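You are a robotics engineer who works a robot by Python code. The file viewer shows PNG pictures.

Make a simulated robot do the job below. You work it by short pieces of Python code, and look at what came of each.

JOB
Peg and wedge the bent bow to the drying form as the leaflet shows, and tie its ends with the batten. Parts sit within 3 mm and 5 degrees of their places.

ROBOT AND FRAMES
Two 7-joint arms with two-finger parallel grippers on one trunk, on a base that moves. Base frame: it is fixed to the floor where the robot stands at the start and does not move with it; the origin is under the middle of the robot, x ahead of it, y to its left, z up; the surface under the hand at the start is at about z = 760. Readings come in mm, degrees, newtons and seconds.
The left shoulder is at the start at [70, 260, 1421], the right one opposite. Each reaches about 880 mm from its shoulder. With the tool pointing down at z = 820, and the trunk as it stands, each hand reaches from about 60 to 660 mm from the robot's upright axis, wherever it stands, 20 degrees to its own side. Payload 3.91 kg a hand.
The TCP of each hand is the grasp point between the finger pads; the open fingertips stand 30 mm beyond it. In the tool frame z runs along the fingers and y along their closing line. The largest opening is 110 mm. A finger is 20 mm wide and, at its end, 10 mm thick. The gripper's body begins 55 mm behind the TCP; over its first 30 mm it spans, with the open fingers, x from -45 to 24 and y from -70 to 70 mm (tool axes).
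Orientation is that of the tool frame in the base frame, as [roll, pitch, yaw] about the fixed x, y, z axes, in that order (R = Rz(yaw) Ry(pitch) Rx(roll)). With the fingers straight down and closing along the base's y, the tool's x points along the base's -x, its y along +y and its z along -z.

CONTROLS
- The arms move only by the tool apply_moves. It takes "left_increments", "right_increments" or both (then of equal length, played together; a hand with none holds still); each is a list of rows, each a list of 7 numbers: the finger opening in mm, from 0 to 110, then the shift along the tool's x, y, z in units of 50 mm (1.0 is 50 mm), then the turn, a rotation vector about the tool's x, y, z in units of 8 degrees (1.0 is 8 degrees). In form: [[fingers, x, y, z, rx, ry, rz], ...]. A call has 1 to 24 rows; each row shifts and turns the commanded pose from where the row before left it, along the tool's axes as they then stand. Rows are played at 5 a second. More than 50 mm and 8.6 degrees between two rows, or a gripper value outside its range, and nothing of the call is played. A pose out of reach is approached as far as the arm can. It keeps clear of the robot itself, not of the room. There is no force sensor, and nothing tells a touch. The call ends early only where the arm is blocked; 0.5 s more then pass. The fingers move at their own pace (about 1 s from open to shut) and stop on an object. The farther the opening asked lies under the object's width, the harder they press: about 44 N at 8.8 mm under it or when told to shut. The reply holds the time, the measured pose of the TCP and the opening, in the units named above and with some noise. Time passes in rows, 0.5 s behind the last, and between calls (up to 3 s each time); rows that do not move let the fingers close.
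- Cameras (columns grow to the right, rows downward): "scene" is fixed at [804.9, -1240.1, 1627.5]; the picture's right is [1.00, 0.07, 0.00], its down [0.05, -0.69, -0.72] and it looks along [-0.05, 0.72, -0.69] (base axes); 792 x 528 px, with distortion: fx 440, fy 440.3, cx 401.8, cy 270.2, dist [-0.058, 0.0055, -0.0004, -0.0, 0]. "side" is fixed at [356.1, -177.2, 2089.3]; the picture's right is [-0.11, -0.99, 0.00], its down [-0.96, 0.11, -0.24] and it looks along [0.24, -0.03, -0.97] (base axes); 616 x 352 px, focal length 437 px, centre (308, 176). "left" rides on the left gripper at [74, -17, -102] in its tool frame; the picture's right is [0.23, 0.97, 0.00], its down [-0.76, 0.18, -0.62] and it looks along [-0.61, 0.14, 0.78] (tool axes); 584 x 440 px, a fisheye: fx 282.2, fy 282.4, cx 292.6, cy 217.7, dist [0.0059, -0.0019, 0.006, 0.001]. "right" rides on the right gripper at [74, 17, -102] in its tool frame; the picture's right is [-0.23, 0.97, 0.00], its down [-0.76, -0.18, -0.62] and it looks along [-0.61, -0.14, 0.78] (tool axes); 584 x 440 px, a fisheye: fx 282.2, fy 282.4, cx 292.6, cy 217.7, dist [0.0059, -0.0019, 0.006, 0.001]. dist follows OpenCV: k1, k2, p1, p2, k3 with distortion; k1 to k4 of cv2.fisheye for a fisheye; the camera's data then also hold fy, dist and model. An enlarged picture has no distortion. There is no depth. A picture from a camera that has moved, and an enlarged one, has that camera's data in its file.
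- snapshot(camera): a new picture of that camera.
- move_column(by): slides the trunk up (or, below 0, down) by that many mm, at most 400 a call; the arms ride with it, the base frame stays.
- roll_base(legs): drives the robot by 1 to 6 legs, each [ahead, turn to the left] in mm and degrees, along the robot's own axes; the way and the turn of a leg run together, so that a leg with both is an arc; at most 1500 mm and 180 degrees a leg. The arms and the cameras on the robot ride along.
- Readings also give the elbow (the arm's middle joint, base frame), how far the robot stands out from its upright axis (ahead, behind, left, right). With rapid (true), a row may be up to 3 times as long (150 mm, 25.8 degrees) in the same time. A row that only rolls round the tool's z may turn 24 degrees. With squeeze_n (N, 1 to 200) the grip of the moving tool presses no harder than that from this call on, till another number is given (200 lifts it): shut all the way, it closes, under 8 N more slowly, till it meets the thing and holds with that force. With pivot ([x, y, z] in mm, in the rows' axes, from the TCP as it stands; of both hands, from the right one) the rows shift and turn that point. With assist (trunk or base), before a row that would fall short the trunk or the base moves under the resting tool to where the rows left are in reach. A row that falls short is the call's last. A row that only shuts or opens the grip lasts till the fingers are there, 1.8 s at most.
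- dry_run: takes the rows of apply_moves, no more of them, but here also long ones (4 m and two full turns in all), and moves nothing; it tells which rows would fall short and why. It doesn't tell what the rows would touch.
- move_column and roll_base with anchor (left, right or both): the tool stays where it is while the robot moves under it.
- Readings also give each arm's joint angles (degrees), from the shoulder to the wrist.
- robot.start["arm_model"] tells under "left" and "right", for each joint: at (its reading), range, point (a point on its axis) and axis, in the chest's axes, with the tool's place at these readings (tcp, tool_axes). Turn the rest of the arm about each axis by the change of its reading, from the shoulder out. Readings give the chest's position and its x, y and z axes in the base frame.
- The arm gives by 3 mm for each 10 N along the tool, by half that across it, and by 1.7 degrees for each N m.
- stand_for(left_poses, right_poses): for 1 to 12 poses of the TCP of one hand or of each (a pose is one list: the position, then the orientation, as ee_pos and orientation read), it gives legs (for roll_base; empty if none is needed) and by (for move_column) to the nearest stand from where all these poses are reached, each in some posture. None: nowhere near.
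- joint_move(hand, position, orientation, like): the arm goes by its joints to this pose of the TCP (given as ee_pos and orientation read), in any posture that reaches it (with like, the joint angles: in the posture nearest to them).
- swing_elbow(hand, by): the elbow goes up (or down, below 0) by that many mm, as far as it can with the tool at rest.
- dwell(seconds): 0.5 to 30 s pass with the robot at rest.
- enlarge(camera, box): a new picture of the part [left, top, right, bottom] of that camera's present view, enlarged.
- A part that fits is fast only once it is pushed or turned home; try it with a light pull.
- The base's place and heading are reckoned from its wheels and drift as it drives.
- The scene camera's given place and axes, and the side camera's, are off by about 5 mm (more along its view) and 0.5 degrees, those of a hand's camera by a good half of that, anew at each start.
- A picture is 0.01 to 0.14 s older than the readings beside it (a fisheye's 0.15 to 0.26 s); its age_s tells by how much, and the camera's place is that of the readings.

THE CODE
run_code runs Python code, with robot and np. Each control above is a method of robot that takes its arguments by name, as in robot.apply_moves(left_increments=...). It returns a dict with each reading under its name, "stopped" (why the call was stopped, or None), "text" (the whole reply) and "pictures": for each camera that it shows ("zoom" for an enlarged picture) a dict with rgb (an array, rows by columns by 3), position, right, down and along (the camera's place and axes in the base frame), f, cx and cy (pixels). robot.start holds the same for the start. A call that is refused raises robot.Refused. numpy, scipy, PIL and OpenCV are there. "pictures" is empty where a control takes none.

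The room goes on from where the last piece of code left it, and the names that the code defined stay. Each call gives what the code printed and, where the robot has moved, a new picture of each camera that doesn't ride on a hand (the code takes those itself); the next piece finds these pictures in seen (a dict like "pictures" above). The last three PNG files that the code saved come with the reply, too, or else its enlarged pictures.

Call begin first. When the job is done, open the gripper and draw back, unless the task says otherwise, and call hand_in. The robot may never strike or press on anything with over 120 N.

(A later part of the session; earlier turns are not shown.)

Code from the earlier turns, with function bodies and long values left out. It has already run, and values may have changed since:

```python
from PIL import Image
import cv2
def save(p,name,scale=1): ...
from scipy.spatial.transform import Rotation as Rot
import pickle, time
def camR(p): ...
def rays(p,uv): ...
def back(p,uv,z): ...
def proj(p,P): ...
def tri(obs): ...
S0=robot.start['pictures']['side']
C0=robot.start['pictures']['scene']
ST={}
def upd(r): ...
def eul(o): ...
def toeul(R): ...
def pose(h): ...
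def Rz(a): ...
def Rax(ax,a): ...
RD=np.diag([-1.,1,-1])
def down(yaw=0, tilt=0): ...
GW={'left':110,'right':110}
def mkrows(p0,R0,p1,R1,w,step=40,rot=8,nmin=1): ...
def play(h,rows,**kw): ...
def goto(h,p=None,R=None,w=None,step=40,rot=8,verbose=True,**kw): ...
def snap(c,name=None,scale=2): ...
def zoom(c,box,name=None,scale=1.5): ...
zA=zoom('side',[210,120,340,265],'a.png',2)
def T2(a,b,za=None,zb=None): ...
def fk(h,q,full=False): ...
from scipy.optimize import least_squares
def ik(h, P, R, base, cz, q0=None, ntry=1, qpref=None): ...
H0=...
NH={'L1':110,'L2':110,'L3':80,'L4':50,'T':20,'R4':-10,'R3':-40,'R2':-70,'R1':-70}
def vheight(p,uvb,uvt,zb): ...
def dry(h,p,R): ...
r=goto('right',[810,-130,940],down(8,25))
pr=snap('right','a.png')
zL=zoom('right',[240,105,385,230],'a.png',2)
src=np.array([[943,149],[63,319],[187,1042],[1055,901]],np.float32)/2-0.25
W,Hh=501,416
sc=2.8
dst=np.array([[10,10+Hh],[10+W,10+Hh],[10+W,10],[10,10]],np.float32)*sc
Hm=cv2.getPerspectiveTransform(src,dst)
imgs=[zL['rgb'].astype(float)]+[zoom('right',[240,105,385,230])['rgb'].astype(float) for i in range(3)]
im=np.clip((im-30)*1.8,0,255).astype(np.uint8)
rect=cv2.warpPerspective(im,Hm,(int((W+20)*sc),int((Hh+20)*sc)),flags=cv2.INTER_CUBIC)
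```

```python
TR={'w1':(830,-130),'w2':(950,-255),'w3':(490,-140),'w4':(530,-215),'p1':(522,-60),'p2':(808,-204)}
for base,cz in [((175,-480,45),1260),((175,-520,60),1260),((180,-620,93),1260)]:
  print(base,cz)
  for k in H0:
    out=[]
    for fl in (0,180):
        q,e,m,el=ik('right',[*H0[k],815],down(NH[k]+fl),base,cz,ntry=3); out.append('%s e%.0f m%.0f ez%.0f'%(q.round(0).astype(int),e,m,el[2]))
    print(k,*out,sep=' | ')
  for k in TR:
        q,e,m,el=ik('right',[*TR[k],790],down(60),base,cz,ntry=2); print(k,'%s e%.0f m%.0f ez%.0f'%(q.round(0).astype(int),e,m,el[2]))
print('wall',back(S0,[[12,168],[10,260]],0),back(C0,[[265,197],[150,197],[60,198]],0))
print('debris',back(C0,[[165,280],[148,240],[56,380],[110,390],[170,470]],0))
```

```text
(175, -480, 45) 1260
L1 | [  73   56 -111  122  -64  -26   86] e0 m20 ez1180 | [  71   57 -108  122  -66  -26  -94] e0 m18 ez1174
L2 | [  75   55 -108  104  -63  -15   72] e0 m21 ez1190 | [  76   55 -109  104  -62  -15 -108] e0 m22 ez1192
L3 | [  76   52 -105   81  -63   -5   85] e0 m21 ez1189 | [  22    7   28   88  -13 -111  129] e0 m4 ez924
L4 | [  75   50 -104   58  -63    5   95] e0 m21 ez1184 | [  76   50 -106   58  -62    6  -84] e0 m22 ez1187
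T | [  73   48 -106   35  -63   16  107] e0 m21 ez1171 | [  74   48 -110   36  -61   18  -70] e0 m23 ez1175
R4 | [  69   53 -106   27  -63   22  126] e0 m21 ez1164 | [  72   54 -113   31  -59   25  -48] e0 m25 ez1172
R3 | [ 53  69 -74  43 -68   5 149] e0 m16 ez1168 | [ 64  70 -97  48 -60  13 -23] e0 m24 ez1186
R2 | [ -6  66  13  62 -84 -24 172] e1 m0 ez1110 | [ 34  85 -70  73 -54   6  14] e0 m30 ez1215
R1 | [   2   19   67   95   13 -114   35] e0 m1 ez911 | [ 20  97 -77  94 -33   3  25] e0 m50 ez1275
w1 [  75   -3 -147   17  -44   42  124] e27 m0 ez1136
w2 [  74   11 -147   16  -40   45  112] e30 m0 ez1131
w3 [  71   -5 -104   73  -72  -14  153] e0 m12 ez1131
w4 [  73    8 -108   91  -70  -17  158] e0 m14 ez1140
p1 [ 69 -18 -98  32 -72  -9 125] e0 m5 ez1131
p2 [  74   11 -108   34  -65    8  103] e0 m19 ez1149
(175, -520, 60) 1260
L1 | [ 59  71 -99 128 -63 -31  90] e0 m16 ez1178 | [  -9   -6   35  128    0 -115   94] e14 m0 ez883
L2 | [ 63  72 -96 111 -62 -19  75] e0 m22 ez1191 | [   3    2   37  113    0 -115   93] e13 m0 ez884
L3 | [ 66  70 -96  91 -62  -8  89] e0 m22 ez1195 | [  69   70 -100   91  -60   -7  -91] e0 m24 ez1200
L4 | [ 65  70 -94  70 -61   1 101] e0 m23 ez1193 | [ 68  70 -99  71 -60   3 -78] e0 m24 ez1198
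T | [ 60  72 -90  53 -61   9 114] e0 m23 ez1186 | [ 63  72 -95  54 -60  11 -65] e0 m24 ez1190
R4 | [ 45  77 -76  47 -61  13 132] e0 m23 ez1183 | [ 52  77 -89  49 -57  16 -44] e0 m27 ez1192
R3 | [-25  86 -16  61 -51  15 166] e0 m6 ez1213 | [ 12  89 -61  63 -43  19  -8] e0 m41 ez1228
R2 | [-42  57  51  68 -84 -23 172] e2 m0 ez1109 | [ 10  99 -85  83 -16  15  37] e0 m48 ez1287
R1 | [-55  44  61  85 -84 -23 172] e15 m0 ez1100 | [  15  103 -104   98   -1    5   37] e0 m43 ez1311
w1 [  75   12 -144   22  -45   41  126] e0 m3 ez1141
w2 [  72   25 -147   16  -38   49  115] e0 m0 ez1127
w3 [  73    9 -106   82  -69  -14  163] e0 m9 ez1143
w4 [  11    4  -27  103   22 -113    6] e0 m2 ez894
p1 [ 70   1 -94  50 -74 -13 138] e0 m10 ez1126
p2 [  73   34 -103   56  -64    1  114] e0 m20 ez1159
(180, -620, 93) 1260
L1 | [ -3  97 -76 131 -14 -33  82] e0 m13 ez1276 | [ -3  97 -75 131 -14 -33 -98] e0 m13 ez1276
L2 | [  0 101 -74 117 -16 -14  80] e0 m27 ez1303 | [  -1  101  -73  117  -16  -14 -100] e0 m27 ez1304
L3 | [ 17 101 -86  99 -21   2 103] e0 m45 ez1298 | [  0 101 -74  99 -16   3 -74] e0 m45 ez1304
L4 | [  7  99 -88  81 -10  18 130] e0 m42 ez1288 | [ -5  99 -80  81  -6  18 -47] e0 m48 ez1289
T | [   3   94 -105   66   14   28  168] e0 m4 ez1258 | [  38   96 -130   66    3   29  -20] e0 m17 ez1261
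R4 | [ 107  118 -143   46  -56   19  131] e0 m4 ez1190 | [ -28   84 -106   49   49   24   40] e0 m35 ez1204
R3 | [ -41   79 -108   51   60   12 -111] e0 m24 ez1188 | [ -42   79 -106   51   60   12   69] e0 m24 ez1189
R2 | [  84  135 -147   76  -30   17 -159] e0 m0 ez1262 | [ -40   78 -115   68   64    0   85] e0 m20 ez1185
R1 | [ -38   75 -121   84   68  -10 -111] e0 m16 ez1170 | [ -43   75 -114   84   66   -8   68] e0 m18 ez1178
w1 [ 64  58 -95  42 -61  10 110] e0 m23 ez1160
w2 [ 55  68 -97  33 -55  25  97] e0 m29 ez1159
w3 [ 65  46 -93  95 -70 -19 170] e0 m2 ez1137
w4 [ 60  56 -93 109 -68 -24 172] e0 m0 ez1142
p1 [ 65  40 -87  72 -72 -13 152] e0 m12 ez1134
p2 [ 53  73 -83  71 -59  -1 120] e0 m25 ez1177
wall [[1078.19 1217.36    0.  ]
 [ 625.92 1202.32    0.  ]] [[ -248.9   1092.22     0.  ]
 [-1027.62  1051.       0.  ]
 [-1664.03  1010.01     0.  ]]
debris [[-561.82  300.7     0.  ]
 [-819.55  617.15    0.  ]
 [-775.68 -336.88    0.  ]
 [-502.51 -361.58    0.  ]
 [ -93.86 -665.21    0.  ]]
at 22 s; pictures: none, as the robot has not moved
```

```python
goto('right',[600,-400,1020],down(0))
P=[];O=[]
for i in range(8):
    r=upd(robot.dwell(seconds=0.5)); P.append(r['right_ee_pos']); O.append(Rot.from_matrix(RD.T@eul(r['right_orientation'])).as_rotvec()*57.3)
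print(np.array(P),np.std(P,0),np.std(O,0))
print('cord',back(C0,[(60,322),(105,360),(108,405),(150,445),(172,480),(176,527)],0))
zG=zoom('side',[85,135,165,305],'a.png',2); zH=zoom('scene',[315,120,447,170],'b.png',1.5)
print(zG['rgb'].shape,zH['rgb'].shape)
```

```text
right at [ 600.2 -405.7 1018. ] err [ 0.2 -5.7 -2. ] ang 0.64 w 110.0
[[ 600.5 -405.3 1018.1]
 [ 600.6 -405.1 1019.2]
 [ 600.7 -405.  1019.2]
 [ 600.7 -405.  1019.2]
 [ 600.8 -405.  1019.2]
 [ 600.8 -405.  1019.2]
 [ 600.8 -405.  1019.2]
 [ 600.8 -405.  1019.2]] [0.11 0.1  0.36] [0. 0. 0.]
cord [[-964.78  -21.34    0.  ]
 [-609.04 -216.01    0.  ]
 [-473.14 -430.38    0.  ]
 [-213.93 -579.33    0.  ]
 [ -70.87 -699.89    0.  ]
 [   9.3  -851.98    0.  ]]
(352, 616, 3) (524, 792, 3)
at 28 s; pictures: scene, side, a.png, b.png
```

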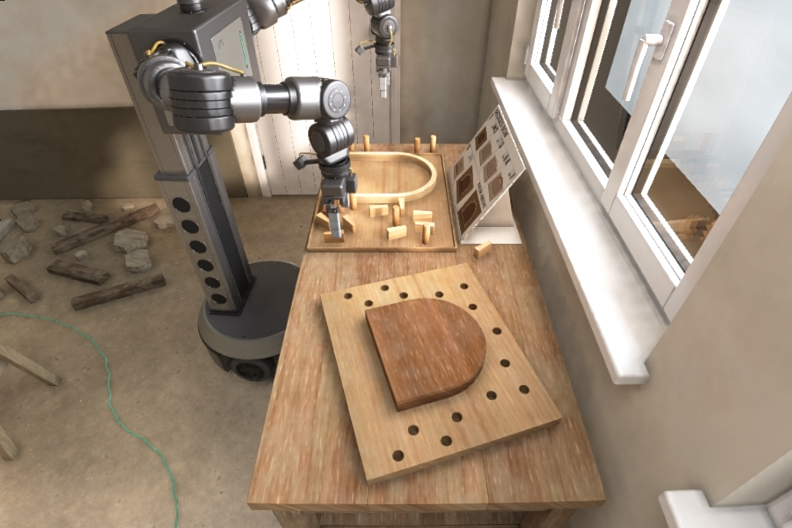

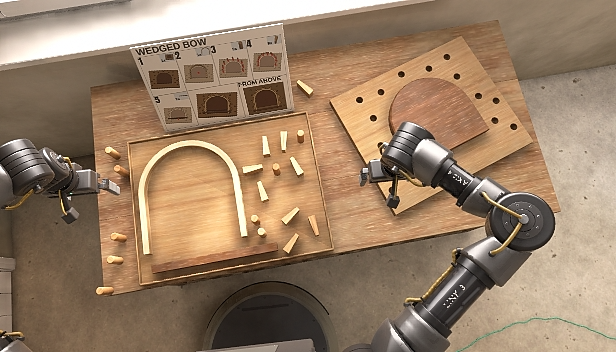

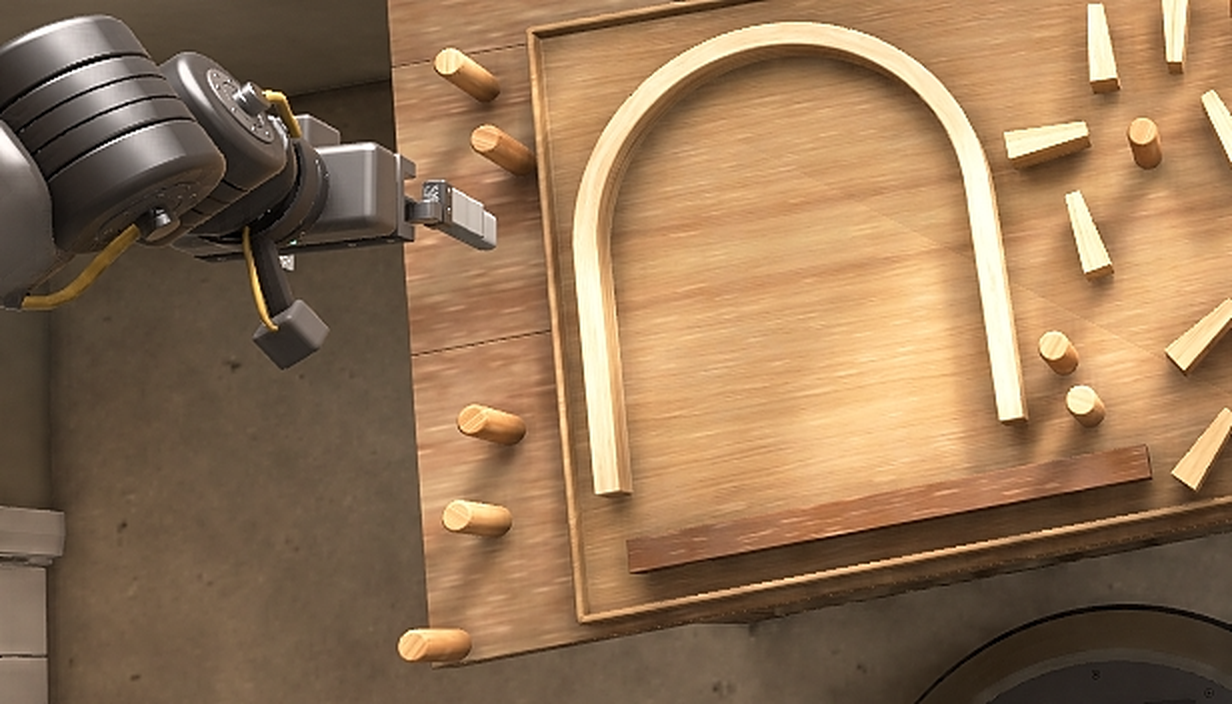

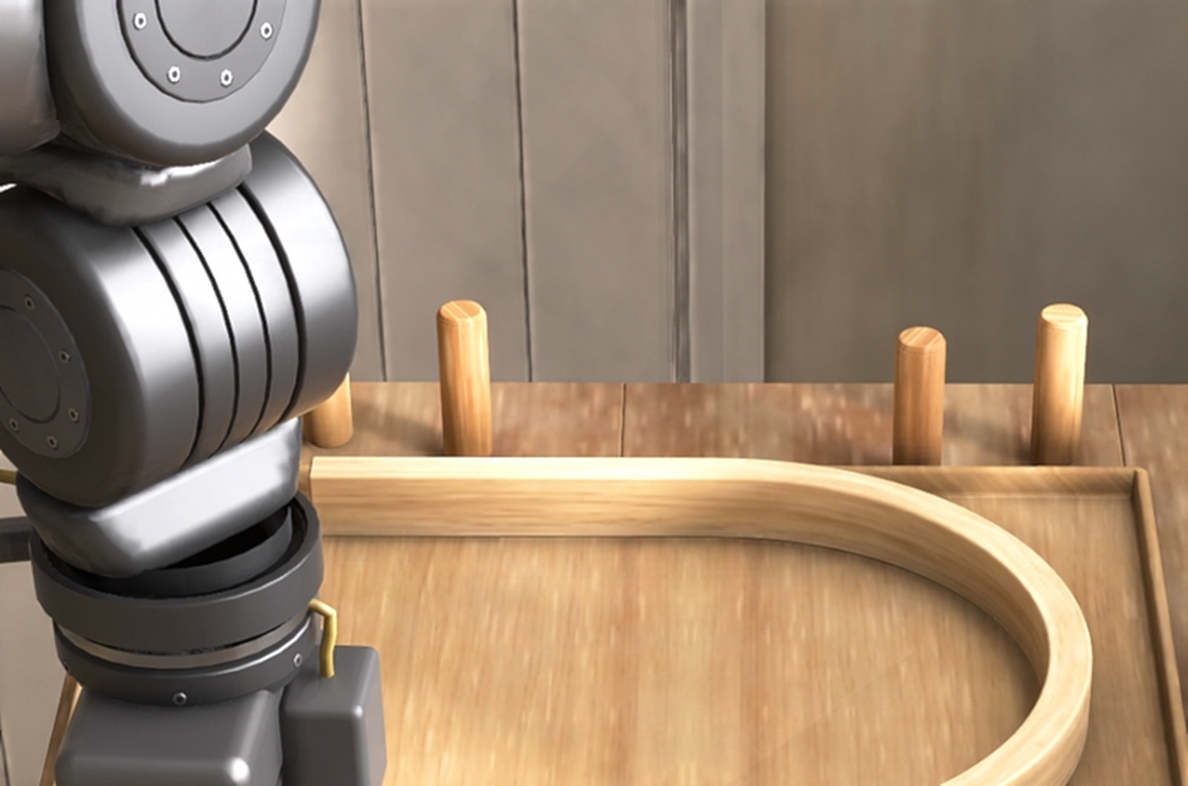

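```python
LP=back(zG,np.array([[448,62],[485,140],[473,419],[458,517],[414,646]])/2,826); print(LP)
r=upd(robot.roll_base(legs=[[0,-40]])); print(r['text'])
def settle(h,p,R,tol=0.4,atol=0.15,n=4,**kw):
    for i in range(n):
        upd(robot.dwell(seconds=0.5))
        p0,R0=pose(h); e=np.degrees(np.linalg.norm(Rot.from_matrix(R0.T@R).as_rotvec()))
        if np.linalg.norm(p0-p)<tol and e<atol: break
        if i<n-1: goto(h,p,R,verbose=False,**kw)
    return p0-p,e
def bs(): return tuple(ST['robot x, y, heading'])
for P,y in [(LP[0],0),(LP[1],0),(LP[2],0),(LP[4],0),(LP[4],30),((520,-320,826),-40),((750,-310,826),-40)]:
    q,e,m,el=ik('left',[P[0],P[1],830],down(y),bs(),1290,ntry=2); print(np.array(P),y,'%s e%.0f m%.0f'%(q.round(0).astype(int),e,m),el)
```

```text
[[818.06 379.93 826.  ]
 [755.79 353.29 826.  ]
 [554.7  362.34 826.  ]
 [488.4  372.72 826.  ]
 [405.5  402.25 826.  ]]
time: 30.7
left_ee_pos: [726.7, -69.1, 1051.8]
left_orientation: [179.8, -0.2, 141.6]
left_gripper_width: 110.0
left_joint angles: [110.3, 41.9, -114.3, 103.0, -76.8, 12.3, 149.6]
left_elbow: [700.7, 162.3, 1362.0]
right_ee_pos: [240.5, -620.0, 1017.8]
right_orientation: [179.9, 0.2, 141.6]
right_gripper_width: 110.0
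right_joint angles: [110.1, 53.7, -118.8, 106.9, -74.6, 7.6, 141.0]
right_elbow: [10.2, -619.1, 1342.1]
trunk travel left (down, up): [-781.0, 159.0]
robot x, y, heading: [115.1, -0.6, -39.0]
stands out: [574.0, 284.0, 571.0, 630.0]
chest position: [115.2, -1.6, 1269.7]
chest axes: [[0.7807, -0.6249, -0.0002], [0.6249, 0.7807, 0.0005], [-0.0002, -0.0005, 1.0]]
[818.06 379.93 826.  ] 0 [ 40  80 -75  62 -56   8 113] e0 m28 [ 617.79  399.54 1221.21]
[755.79 353.29 826.  ] 0 [ 14  86 -54  84 -50   0 126] e0 m34 [ 592.85  431.39 1246.42]
[554.7  362.34 826.  ] 0 [ -1  99 -79 119 -11 -20 135] e0 m25 [ 576.29  448.22 1317.12]
[405.5  402.25 826.  ] 0 [-22  91 -97 126  33 -30 111] e0 m18 [ 562.74  459.67 1270.88]
[405.5  402.25 826.  ] 30 [-22  91 -97 126  33 -30 141] e0 m18 [ 562.73  459.68 1270.89]
[ 520 -320  826] -40 [ 70  -3 -95  62 -76 -16 153] e0 m8 [ 575.84 -101.39 1155.69]
[ 750 -310  826] -40 [  76   -8 -147   19  -47   42  141] e13 m0 [ 563.61 -120.17 1172.8 ]
at 31 s; pictures: scene, side
```

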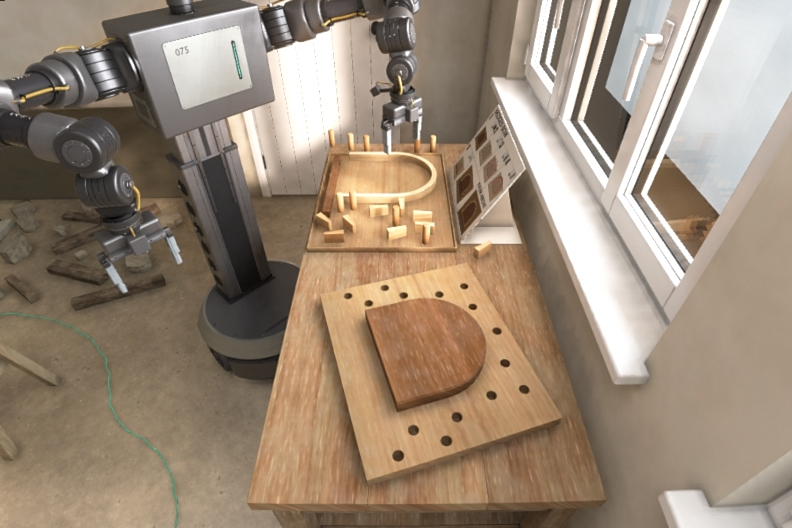

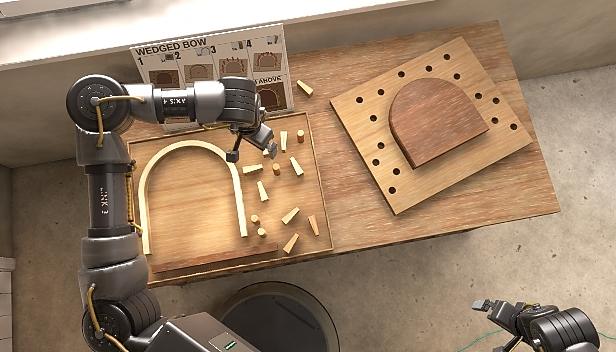

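```python
def view(h):
    upd(robot.dwell(seconds=0.6)); p=snap(h); p['tcp'],p['Rt']=pose(h); return p
CV={'left':[],'right':[]}
for P,y,t in [((640,-90,930),-40,0),((600,-40,900),-100,0),((640,-60,960),-160,0),((620,-110,900),-210,0),((600,-80,930),-130,20),((660,-40,920),-60,-15)]:
    goto('left',P,down(y,t),verbose=False); CV['left'].append(view('left')); print(ST['left_ee_pos'],ST['left_orientation'],ST['left_joint angles'])
def mosaic(ims,cols):
    h,w=ims[0].shape[:2]; rows=(len(ims)+cols-1)//cols; M=np.zeros((rows*h,cols*w,3),np.uint8)
    for i,m in enumerate(ims): M[(i//cols)*h:(i//cols)*h+m.shape[0],(i%cols)*w:(i%cols)*w+m.shape[1]]=m
    return M
Image.fromarray(mosaic([p['rgb'] for p in CV['left']],3)).save('a.png')
```

```text
[641.5, -89.6, 929.4] [180.0, 0.2, 140.4] [97.1, 35.5, -118.3, 112.7, -65.5, -3.9, 163.9]
[599.1, -39.1, 900.9] [-179.8, -0.1, 79.7] [95.8, 38.6, -123.3, 124.5, -62.5, -12.3, 109.9]
[639.4, -60.5, 959.3] [-179.8, -0.1, 19.9] [104.9, 39.1, -122.4, 119.8, -64.8, -0.8, 45.7]
[621.2, -109.4, 899.9] [179.8, 0.0, -29.6] [98.1, 29.4, -124.9, 112.1, -58.4, -4.4, -1.8]
[599.3, -81.1, 928.8] [179.9, 19.8, 49.9] [93.4, 49.1, -115.5, 120.4, -50.5, -1.6, 65.8]
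[660.7, -38.4, 921.7] [-179.8, -15.2, 119.6] [98.5, 35.0, -122.2, 104.1, -72.6, 11.2, 134.5]
at 47 s; pictures: scene, side, a.png
```

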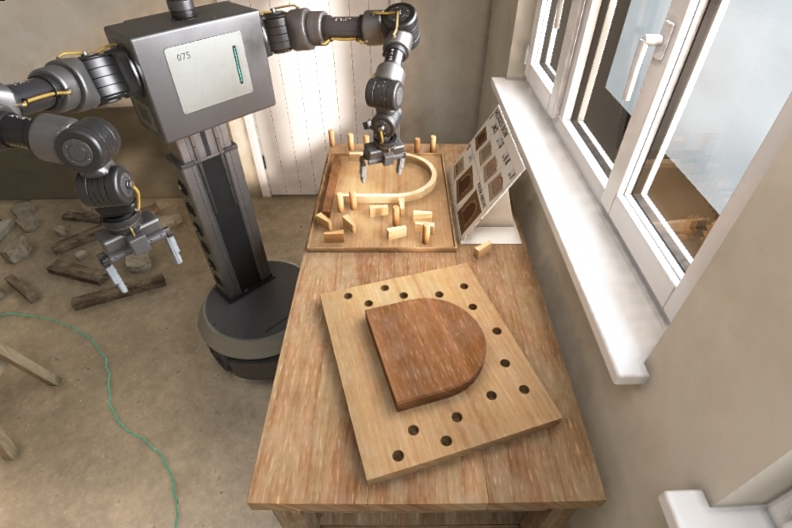

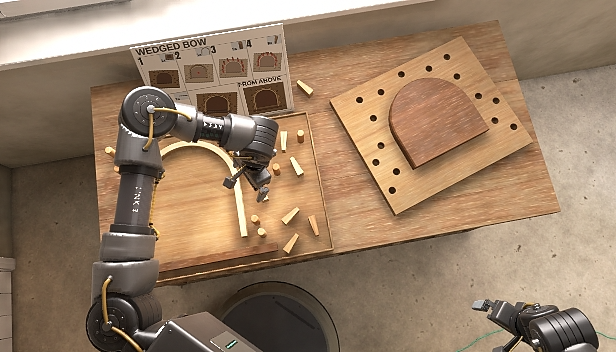

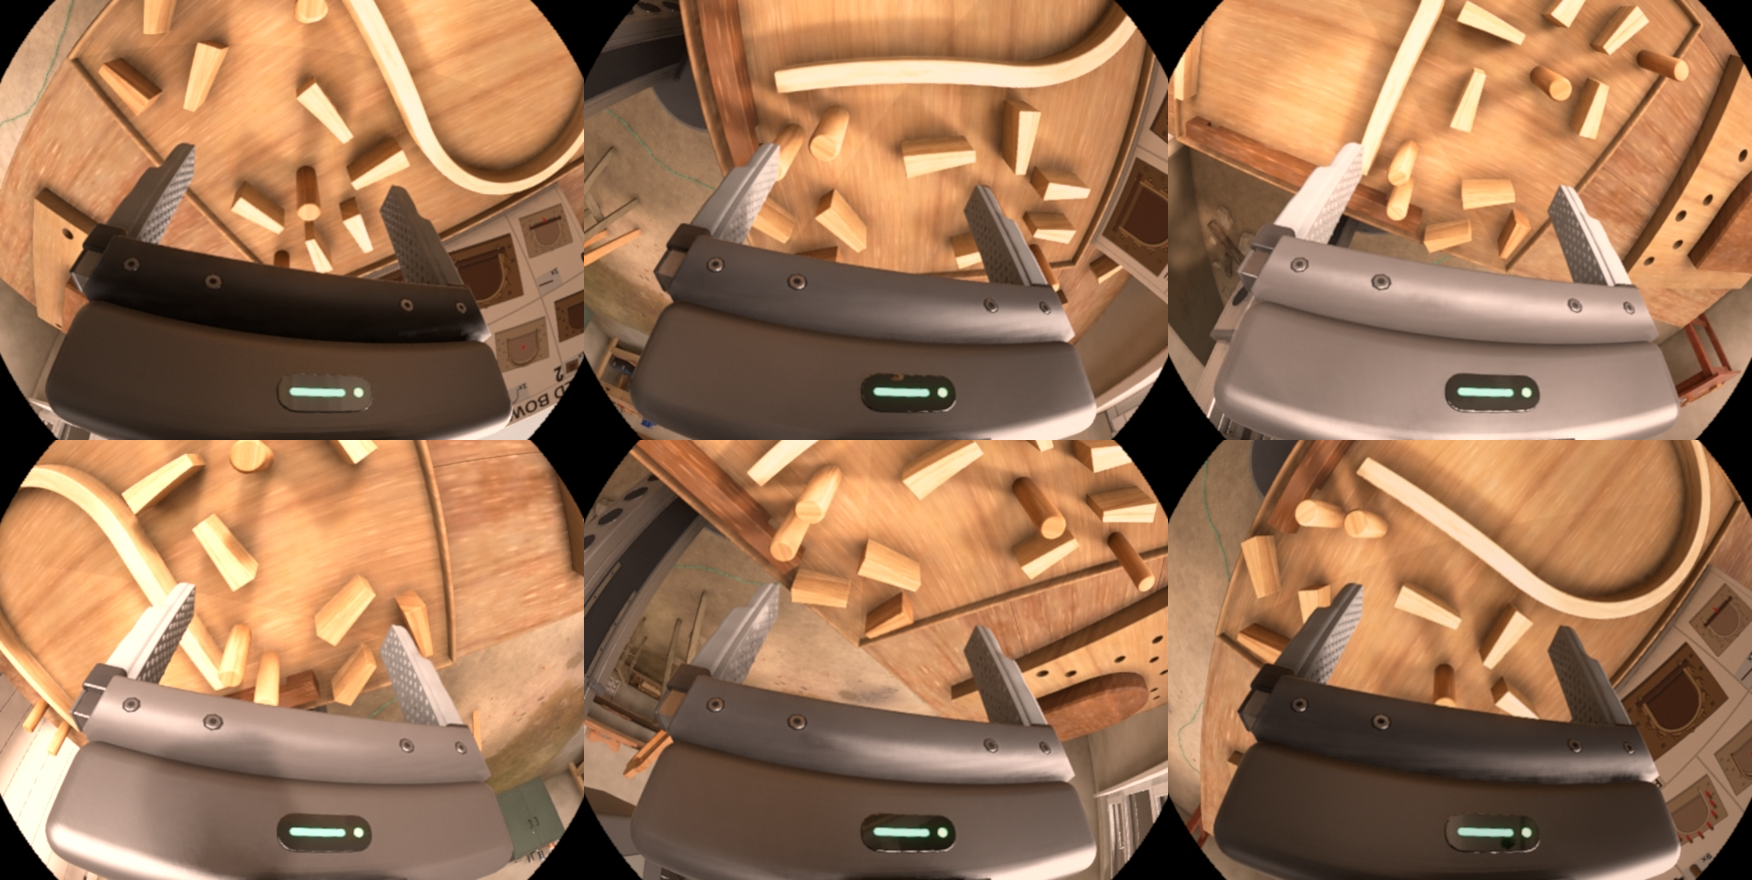

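```python
from scipy.ndimage import map_coordinates, gaussian_filter, gaussian_filter1d
CAL={'left':np.zeros(6),'right':np.zeros(6),'side':np.zeros(6),'scene':np.zeros(6)}
def corr(p,c):
    q=dict(p); R=camR(p); q['position']=np.array(p['position'])+R.T@c[:3]
    R2=Rot.from_rotvec(np.radians(c[3:])).as_matrix()@R; q['right'],q['down'],q['along']=R2; return q
WD=dict(L=60.,a=21.,b=10.5,h=34.)
def prism_edges(poly,z0,z1,R,t,cam,n=6,skipb=False):
    # convex ccw polygon prism; returns sample pts and tangents of visible edges
    poly=np.array(poly,float); k=len(poly); c=R.T@(np.array(cam)-t)
    vis=[]
    for i in range(k):
        d=poly[(i+1)%k]-poly[i]; vis.append(np.dot([d[1],-d[0]],c[:2]-poly[i])>0)
    segs=[]
    for i in range(k):
        A=poly[i];B=poly[(i+1)%k]
        if c[2]>z1 or vis[i]: segs.append((np.r_[A,z1],np.r_[B,z1]))
        if (vis[i] or c[2]<z0) and not skipb: segs.append((np.r_[A,z0],np.r_[B,z0]))
        if vis[i] or vis[i-1]: segs.append((np.r_[A,z0],np.r_[A,z1]))
    P=[];T=[]
    for A,B in segs:
        L=np.linalg.norm(B-A); m=max(2,int(L/n)); s=np.linspace(1.8/L,1-1.8/L,m)
        P.append(A+np.outer(s,B-A)); T.append(np.tile((B-A)/L,(m,1)))
    return np.vstack(P),np.vstack(T)   # local
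def wpoly(d=None):
    d=d or WD; return [(-d['L']/2,-d['a']/2),(d['L']/2,-d['b']/2),(d['L']/2,d['b']/2),(-d['L']/2,d['a']/2)]
def prep(p,s=0.8):
    if 'g' not in p: p['g']=np.stack([gaussian_filter(p['rgb'][...,i].astype(float),s) for i in range(3)])
    return p['g']
def edge_search(p,P,T,rad,minG=2.0,prior=1.5):
    g=prep(p); uv=proj(p,P); t=proj(p,P+T*0.5)-uv; t/=np.maximum(np.linalg.norm(t,axis=1,keepdims=True),1e-9); nrm=np.c_[-t[:,1],t[:,0]]
    s=np.arange(-rad-1,rad+1.01,0.25); prof=0
    for o in(-2,-1,0,1,2):
        X=uv[:,None,:]+nrm[:,None,:]*s[None,:,None]+t[:,None,:]*o
        prof=prof+np.stack([map_coordinates(g[i],[X[...,1],X[...,0]],order=1,mode='nearest') for i in range(3)],-1)/5
    G=np.linalg.norm(gaussian_filter1d(prof,2,axis=1,order=1),axis=2)*4/np.sqrt(3)
    Gw=G*np.exp(-0.5*(s/(rad*prior))**2); Gw[:,:4]=0;Gw[:,-4:]=0
    loc=np.zeros_like(G,bool); loc[:,1:-1]=(G[:,1:-1]>=G[:,:-2])&(G[:,1:-1]>=G[:,2:]); Gw=Gw*loc
    j=Gw.argmax(1); i=np.arange(len(j)); j=np.clip(j,1,len(s)-2)
    a,b,c=G[i,j-1],G[i,j],G[i,j+1]; off=np.clip(0.5*(a-c)/np.minimum(a-2*b+c,-1e-9),-1,1)
    H,W=g.shape[1:]; ok=(Gw[i,j]>minG*0.7)&(b>minG)&(uv[:,0]>3)&(uv[:,0]<W-4)&(uv[:,1]>3)&(uv[:,1]<H-4)
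    return uv+nrm*(s[j]+off*0.25)[:,None],nrm,ok,b
def seg_hits_box(o,P,lo,hi):
    d=P-o; d=np.where(abs(d)<1e-9,1e-9,d); t0=(lo-o)/d; t1=(hi-o)/d
    a=np.minimum(t0,t1).max(1); b=np.maximum(t0,t1).min(1); return (a<b)&(a<1)&(b>0)
def hand_occl(p,P,w=None,m=1.5):
    if 'tcp' not in p: return np.zeros(len(P),bool)
    w=p.get('w',110) if w is None else w
    o=p['Rt'].T@(np.array(p['position'])-p['tcp']); Q=(P-p['tcp'])@p['Rt']
    occ=seg_hits_box(o,Q,np.array([-45,-72,-120.]),np.array([26,72,-52.]))
    for sg in(1,-1):
        for lo,hi in (([-10-m,w/2-m,0],[10+m,w/2+11+m,31+m]),([-12-m,w/2-m,-55],[12+m,w/2+17+m,5])):
            lo=np.array(lo,float);hi=np.array(hi,float)
            if sg<0: lo[1],hi[1]=-hi[1],-lo[1]
            occ|=seg_hits_box(o,Q,lo,hi)
    return occ
def overlay(p,pts,scale=2,col=(0,255,0),im=None):
    if im is None: im=cv2.resize(p['rgb'],None,fx=scale,fy=scale,interpolation=cv2.INTER_CUBIC)
    for u in proj(p,pts):
        if np.all(abs(u)<5000): cv2.circle(im,(int(round((u[0]+.5)*scale-.5)),int(round((u[1]+.5)*scale-.5))),1,col,-1)
    return im
WC=[[(555,78),(572,76),(592,165),(559,168)],[(667,144),(650,145),(642,57),(675,56)],[(688,185),(704,178),(755,252),(727,269)],[(556,232),(553,215),(458,228),(464,260)],[(529,300),(547,296),(585,386),(551,395)],[(725,423),(735,436),(668,511),(647,485)],[(830,559),(811,563),(777,469),(808,461)],[(718,550),(732,560),(681,646),(655,626)]]
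WP=[]
for c in WC:
    X=back(zA,np.array(c)/2,790); a=X[:2].mean(0);b=X[2:].mean(0); WP.append([*((a+b)/2)[:2],np.degrees(np.arctan2(*(a-b)[1::-1]))])
WP=np.array(WP); print(WP)
ims=[]
for p in CV['left']:
    pts=np.vstack([prism_edges(wpoly(),0,34,Rz(w[2]),np.r_[w[:2],756],p['position'],3)[0]@Rz(w[2]).T+np.r_[w[:2],756] for w in WP])
    ims.append(overlay(p,pts[~hand_occl(p,pts)],1)[:300])
Image.fromarray(mosaic(ims,3)).save('a.png')
```

```text
[[ 793.74  -91.71    2.33]
 [ 801.78 -149.95  174.49]
 [ 717.44 -180.03   22.79]
 [ 723.6   -46.44  -83.41]
 [ 649.23  -68.88   12.65]
 [ 564.5  -149.01  -52.43]
 [ 526.7  -214.61 -170.24]
 [ 484.01 -142.59  -41.26]]
at 47 s; pictures: a.png
```

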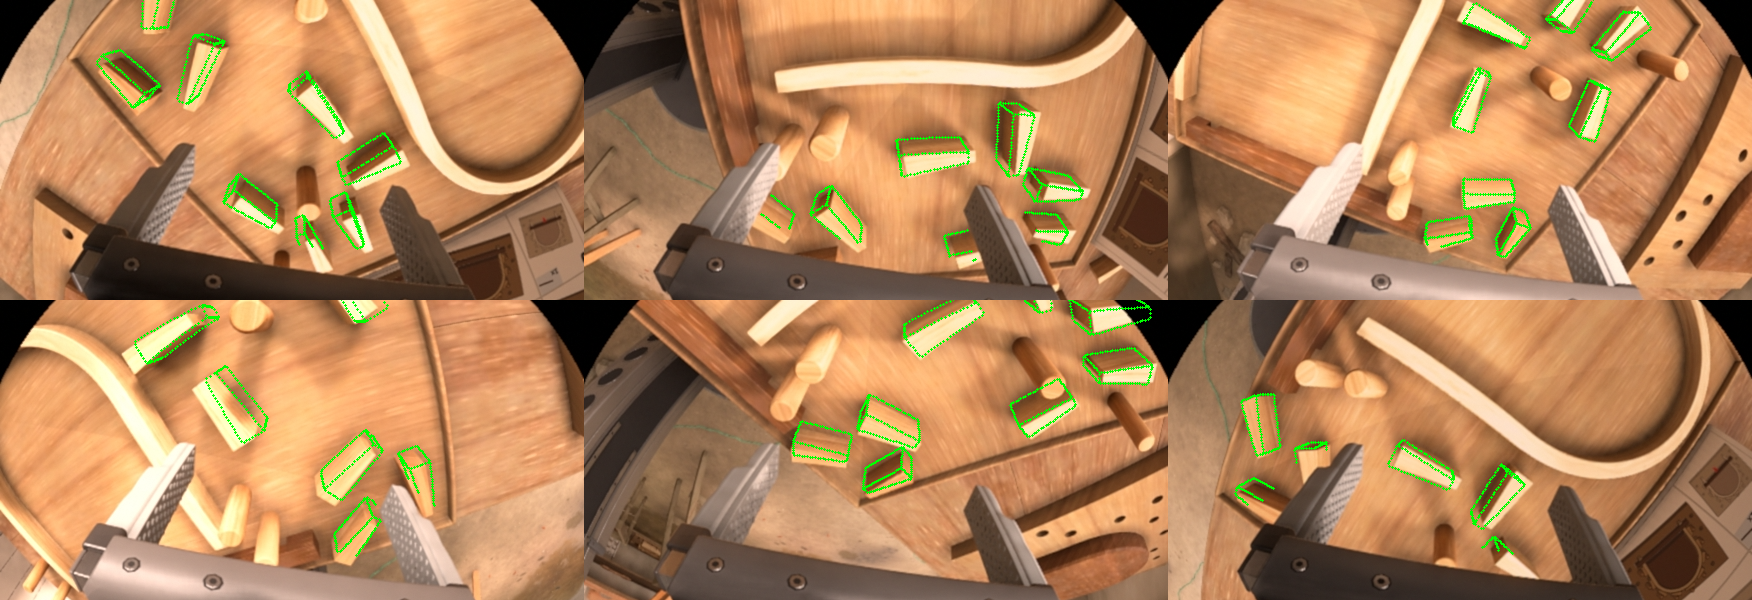

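```python
def icp(x0,build,rads,prior=None,free=None,fs=1.0,verbose=False):
    # build(x, topo) -> (list of (pic,P,T), topo); topo None: make the samples anew
    x=np.array(x0,float); free=np.arange(len(x)) if free is None else np.array(free)
    for rad in rads:
        L,topo=build(x,None); M=[]
        for p,P,T in L:
            if len(P)==0: M.append(None); continue
            q,n,ok,g=edge_search(p,P,T,rad); ok&=~hand_occl(p,P)
            if 'mask' in p: ok&=p['mask'](p,P)
            M.append((q[ok],n[ok],ok,np.sqrt(np.minimum(g[ok],12)/12)))
        def f(y,raw=False):
            xx=x.copy(); xx[free]=y; L,_=build(xx,topo); r=[]
            for (p,P,T),m in zip(L,M):
                if m is not None and m[2].any(): r.append(((proj(p,P[m[2]])-m[0])*m[1]).sum(1)*(1 if raw else m[3]))
            if prior is not None and not raw: r.append(prior(xx))
            return np.concatenate(r)
        s=least_squares(f,x[free],loss='cauchy',f_scale=max(rad/4,0.5)*fs,max_nfev=15,diff_step=None,x_scale=1.0); x[free]=s.x
        r=f(s.x,True)
        if verbose: print(rad,len(r),'med %.2f'%np.median(abs(r)))
    return x,(len(r),float(np.median(abs(r))),float(np.mean(abs(r)<1.5)))
for p in CV['left']: prep(p)
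def buildW(x,topo,views=CV['left']):
    # x: cal6, z0, dx,dy, dims4, wedges 3n
    new=topo is None; topo=[] if new else topo; L=[]; k=0
    d=dict(L=x[9],a=x[10],b=x[11],h=x[12])
    for p in views:
        q=corr(p,x[:6]); PP=[];TT=[]
        for w in x[13:].reshape(-1,3):
            R=Rz(w[2]); t=np.r_[w[:2]+x[7:9],x[6]]
            if new: topo.append(prism_edges(wpoly(),0,34,R,t,q['position'],4))
            P,T=topo[k]; k+=1
            s=P[:,0]/60+.5; P2=np.c_[P[:,0]*d['L']/60,P[:,1]*(d['a']*(1-s)+d['b']*s)/(21*(1-s)+10.5*s),P[:,2]*d['h']/34]
            PP.append(P2@R.T+t);TT.append(T@R.T)
        L.append((q,np.vstack(PP),np.vstack(TT)))
    return L,topo
x0=np.r_[np.zeros(6),762,0,0,60,21,10.5,34,WP.ravel()]
t=time.time()
pri=lambda x: np.r_[x[:3]/3,x[3:6]/0.3]
x,info=icp(x0,buildW,[10,8,6],prior=pri,free=range(9),verbose=True); print(x[:13])
x,info=icp(x,buildW,[5,4,3],prior=pri,free=list(range(7))+list(range(13,len(x))),verbose=True); print(x[:13])
x,info=icp(x,buildW,[2,2],prior=pri,free=list(range(7))+list(range(9,len(x))),verbose=True); print(x[:13],x[13:].reshape(-1,3)+[*x[7:9],0],time.time()-t)
L,_=buildW(x,None)
Image.fromarray(mosaic([overlay(p,P[~hand_occl(p,P)],1)[:300] for p,P,T in L],3)).save('a.png')
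xL=x
```

```text
10 2633 med 0.96
8 2498 med 0.70
6 2531 med 0.64
[  0.63   1.68  -8.76   0.01   0.52  -1.14 770.17   2.86   6.51  60.    21.    10.5   34.  ]
5 2541 med 0.39
4 2558 med 0.37
3 2550 med 0.35
[  0.53   1.75  -7.73  -0.04   0.31  -0.64 770.45   2.86   6.51  60.    21.    10.5   34.  ]
2 2518 med 0.29
2 2503 med 0.29
[  0.48   1.82  -7.53   0.04   0.33  -0.72 772.98   2.86   6.51  59.35  20.87  10.93  32.51] [[ 794.37  -83.62    1.91]
 [ 803.04 -140.8   174.41]
 [ 719.46 -171.88   24.09]
 [ 724.75  -39.21  -82.78]
 [ 651.66  -62.34   14.01]
 [ 569.07 -141.89  -51.8 ]
 [ 531.52 -208.2  -167.88]
 [ 487.84 -136.97  -40.41]] 12.472866773605347
at 47 s; pictures: a.png
```

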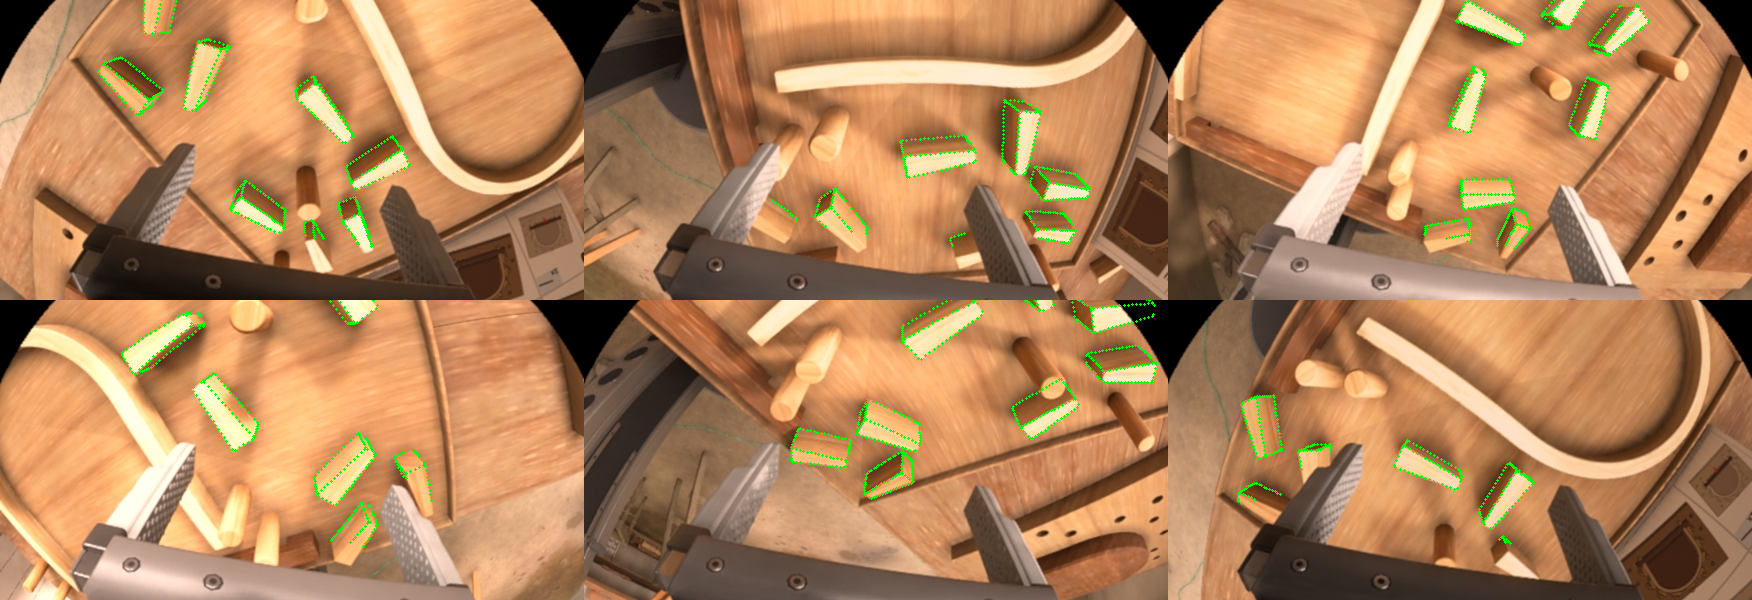

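```python
CAL['left']=xL[:6].copy()
def grip(h,w,**kw):
    GW[h]=w; r=upd(robot.apply_moves(**{h+'_increments':[[float(w),0,0,0,0,0,0]]},**kw)); return ST[h+'_gripper_width']
def hz(h,box):
    p=zoom(h,box); p['tcp'],p['Rt']=pose(h); p['w']=ST[h+'_gripper_width']; p['hand']=h; return p
def zoomat(h,P,size,raw=False):
    # zoomed picture about world point P
    p0,R0=pose(h); sg=-1 if h=='left' else 1
    c={'position':p0+R0@np.array([74,17*sg,-102.]),'right':R0@np.array([-.226*sg,.974,0]),'down':R0@np.array([-.761,-.177*sg,-.623]),'along':R0@np.array([-.607,-.141*sg,.782]),'f':282.2,'fy':282.4,'cx':292.6,'cy':217.7,'model':'fisheye','dist':[0.0059,-0.0019,0.006,0.001]}
    u=proj(c,P)[0]; s=size/2; u=np.clip(u,[s,s],[584-s,440-s])
    p=hz(h,[round(u[0]-s),round(u[1]-s),round(u[0]+s),round(u[1]+s)])
    return p if raw else corr(p,CAL[h])
def tipmodel(w):
    P=[]
    for sg in(1,-1):
        for A,B in[((10,0,30),(-10,0,30)),((10,0,30),(10,0,0)),((-10,0,30),(-10,0,0)),((10,0,30),(10,10,30))]:
            for s in np.linspace(0,1,11):
                X=np.array(A)*(1-s)+np.array(B)*s; P.append([X[0],sg*(X[1]+w/2),X[2]])
    return np.array(P)
goto('left',(620,60,930),down(-60),verbose=False)
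FZ=[];ims=[]
for w in(100,30):
    grip('left',w); upd(robot.dwell(seconds=0.7)); p0,R0=pose('left'); ww=ST['left_gripper_width']; print(ww)
    for sg in((-1,1) if w>50 else (0,)):
        p=zoomat('left',p0+R0@np.array([0,sg*w/2,20]),100,raw=True); FZ.append(p)
        im=overlay(p,tipmodel(ww)@R0.T+p0,1,(255,0,0)); ims.append(overlay(corr(p,CAL['left']),tipmodel(ww)@R0.T+p0,1,im=im))
Image.fromarray(mosaic(ims,3)).save('a.png')
```

```text
left at [618.5  57.6 926.7] err [-1.5 -2.4 -3.3] ang 0.51 w 110.0
100.2
29.7
at 51 s; pictures: scene, side, a.png
```

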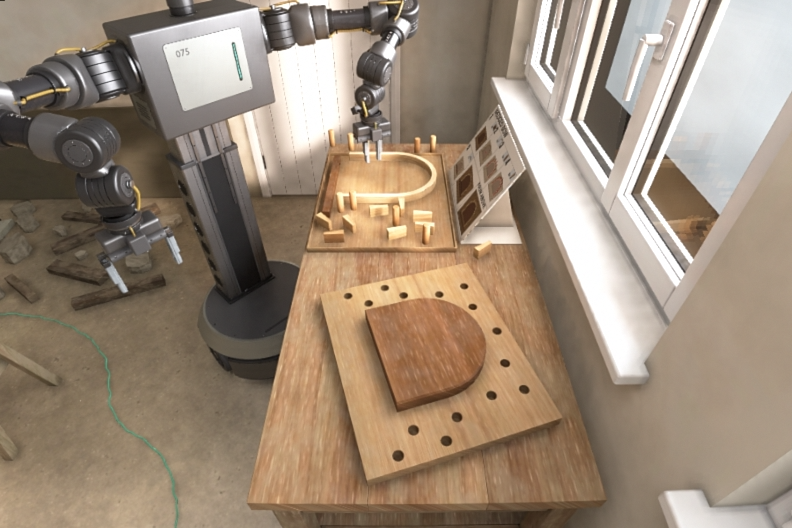

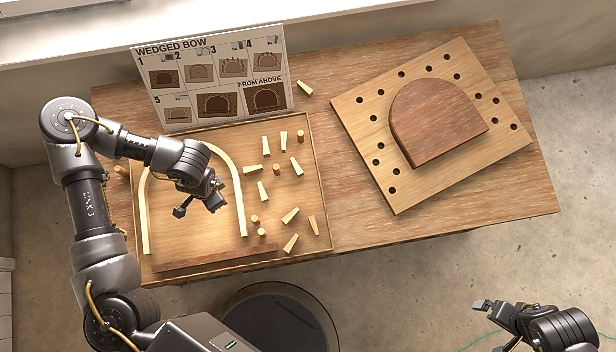

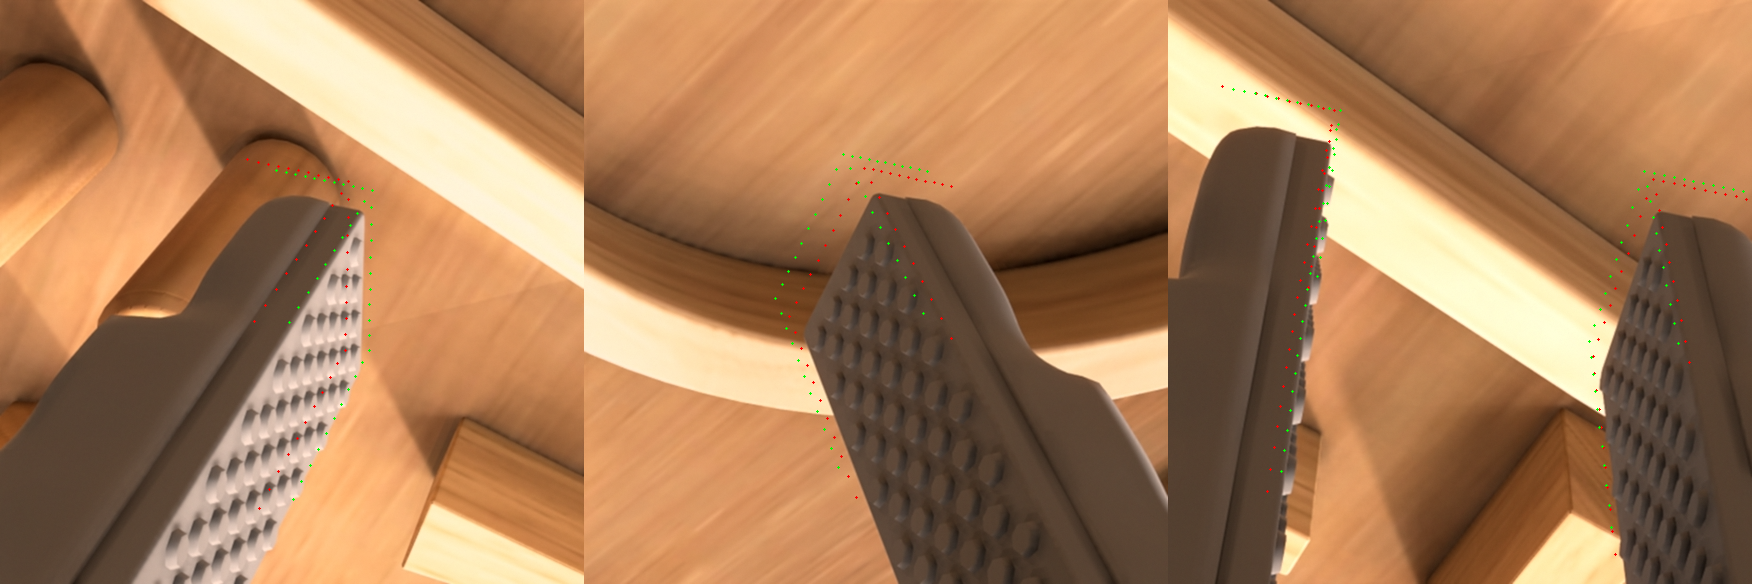

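```python
FO=[(0,-1,1,(364,213)),(0,-1,-1,(361,370)),(1,1,1,(293,195)),(1,1,-1,(221,342)),(2,-1,1,(163,143)),(2,1,1,(491,212)),(2,1,-1,(433,388))]
def fres(c,tz,hw,yo,FZ=FZ,FO=FO):
    r=[]
    for i,sy,sx,uv in FO:
        p=FZ[i]; X=p['tcp']+p['Rt']@np.array([sx*hw,sy*(p['w']/2+yo),tz]); r+=list(proj(corr(p,c),X)[0]-uv)
    return np.array(r)
s=least_squares(lambda y:fres(np.r_[y[:3],xL[3:6]],30,y[3],y[4]),[0,0,0,10,0]); print(s.x,s.fun)
s=least_squares(lambda y:fres(np.r_[xL[:6]],y[0],y[1],y[2]),[30,10,0]); print(s.x,s.fun)
s=least_squares(lambda y:fres(np.zeros(6),y[0],y[1],y[2]),[30,10,0]); print(s.x,s.fun)
for dz in(-7.5,-5,-2.5,0):
    x=xL.copy(); x[2]=dz
    x,info=icp(x,buildW,[3,2],free=[0,1]+list(range(3,7))+list(range(9,len(x)))); print(dz,x[:13],info)
    s=least_squares(lambda y:fres(x[:6],y[0],y[1],y[2]),[30,10,0]); print('  ',s.x,np.std(s.fun))
```

```text
[-0.34 -2.81 -1.72  9.96  0.45] [-6.9   4.84 -5.76 11.19 -4.61 -5.1  -5.05 -6.41  7.89  2.87  5.51 -1.96  5.79 -5.38]
[22.57 10.01  0.52] [-15.57   4.21 -13.74  11.4  -11.44  -5.39 -11.71  -6.    -1.97   2.12  -2.41  -2.36  -1.79  -4.94]
[24.63  9.53 -0.72] [-22.64  -4.57 -22.65   1.79  -7.96   1.54  -9.82  -1.63   5.86   0.88  -9.9   -2.11 -10.78  -6.66]
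-7.5 [  0.47   1.83  -7.5    0.04   0.33  -0.72 773.04   2.86   6.51  59.34  20.87  10.93  32.45] (2507, 0.2853167176610486, 0.9178300757877942)
   [22.56 10.    0.51] 7.091215512586434
-5 [ -0.45   1.07  -5.    -0.12   0.11  -0.67 771.4    2.86   6.51  59.14  20.85  10.9   32.42] (2543, 0.38878398888878146, 0.9229256783326779)
   [24.2   9.87  0.24] 6.323976032369704
-2.5 [ -0.74  -1.05  -2.5   -0.09  -0.    -0.54 768.14   2.86   6.51  59.11  20.82  10.98  32.5 ] (2582, 0.4495723689254967, 0.8841982958946553)
   [27.5   9.87  0.26] 6.061444612973945
0 [ -4.48  -0.63   0.    -0.18  -0.88  -0.46 768.55   2.86   6.51  58.83  20.64  10.89  32.75] (2281, 0.49149470510143833, 0.8404208680403332)
   [26.66  9.49 -0.47] 8.879016936616487
at 51 s; pictures: none, as the robot has not moved
```

```python
x=xL.copy(); x[:3]=[-0.3,-2.8,-1.7]; x[6]-=7.4
V4=CV['left'][:4]
x,info=icp(x,lambda x,t:buildW(x,t,V4),[3,2,2],prior=lambda x:np.clip(fres(x[:6],30,10,0.45)*0.15,-3,3),free=list(range(7))+list(range(9,len(x)))); print(x[:13],info,fres(x[:6],30,10,0.45))
CAL['left']=x[:6].copy(); xL2=x; ZT=x[6]
PD=dict(r=11.,h=70.,ch=2.0)
def peg_edges(c,cam,R=np.eye(3),top=True,bottom=True,zlo=0,zhi=None,d=None):
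    # c: bottom centre, local samples (unit radius, for later scaling)
    d=d or PD; o=R.T@(np.array(cam)-c); a0=np.arctan2(o[1],o[0]); D=np.hypot(o[0],o[1]); r=d['r'];h=d['h']
    P=[];T=[]
    if D>r*1.2:
        al=np.arccos(r/D)
        for sg in(1,-1):
            for z in np.arange(zlo+4,(zhi or h-4),3.):
                P.append([r*np.cos(a0+sg*al),r*np.sin(a0+sg*al),z]);T.append([0,0,1])
        if bottom:
            for a in a0+np.linspace(-al,al,14)[1:-1]: P.append([r*np.cos(a),r*np.sin(a),d.get('chb',3.)]);T.append([-np.sin(a),np.cos(a),0])
    if top:
        for a in np.linspace(0,2*np.pi,28,endpoint=False): P.append([(r-d['ch'])*np.cos(a),(r-d['ch'])*np.sin(a),h]);T.append([-np.sin(a),np.cos(a),0])
    return np.array(P),np.array(T,float)
goto('left',(555,370,905),down(-30),w=60,verbose=False); print(ST['left_joint angles'],ST['left_elbow'])
upd(robot.dwell(seconds=0.6))
p=zoomat('left',np.r_[LP[2][:2]+[3,6],800],130)
c=np.r_[LP[2][:2]+[3,6],762]; P,T=peg_edges(c,p['position'])
Image.fromarray(overlay(p,P+c,2)).save('a.png'); pl=snap('left','b.png',1.5)
```

```text
[  1.15  -3.19  -1.69  -0.     0.54  -0.9  764.12   2.86   6.51  59.58  20.97  10.98  32.68] (1943, 0.2765549536856088, 0.9289758106021616) [-16.8   11.12 -14.02  17.65 -12.98  -2.46 -12.4   -3.    -3.73   8.46  -5.26   2.29  -3.5   -0.45]
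left at [553.4 370.8 907.5] err [-1.6  0.8  2.5] ang 0.37 w 59.8
[86.2, 121.2, -114.5, 130.0, -66.7, -16.1, 103.6] [410.0, 528.5, 1270.1]
at 54 s; pictures: scene, side, a.png, b.png
```

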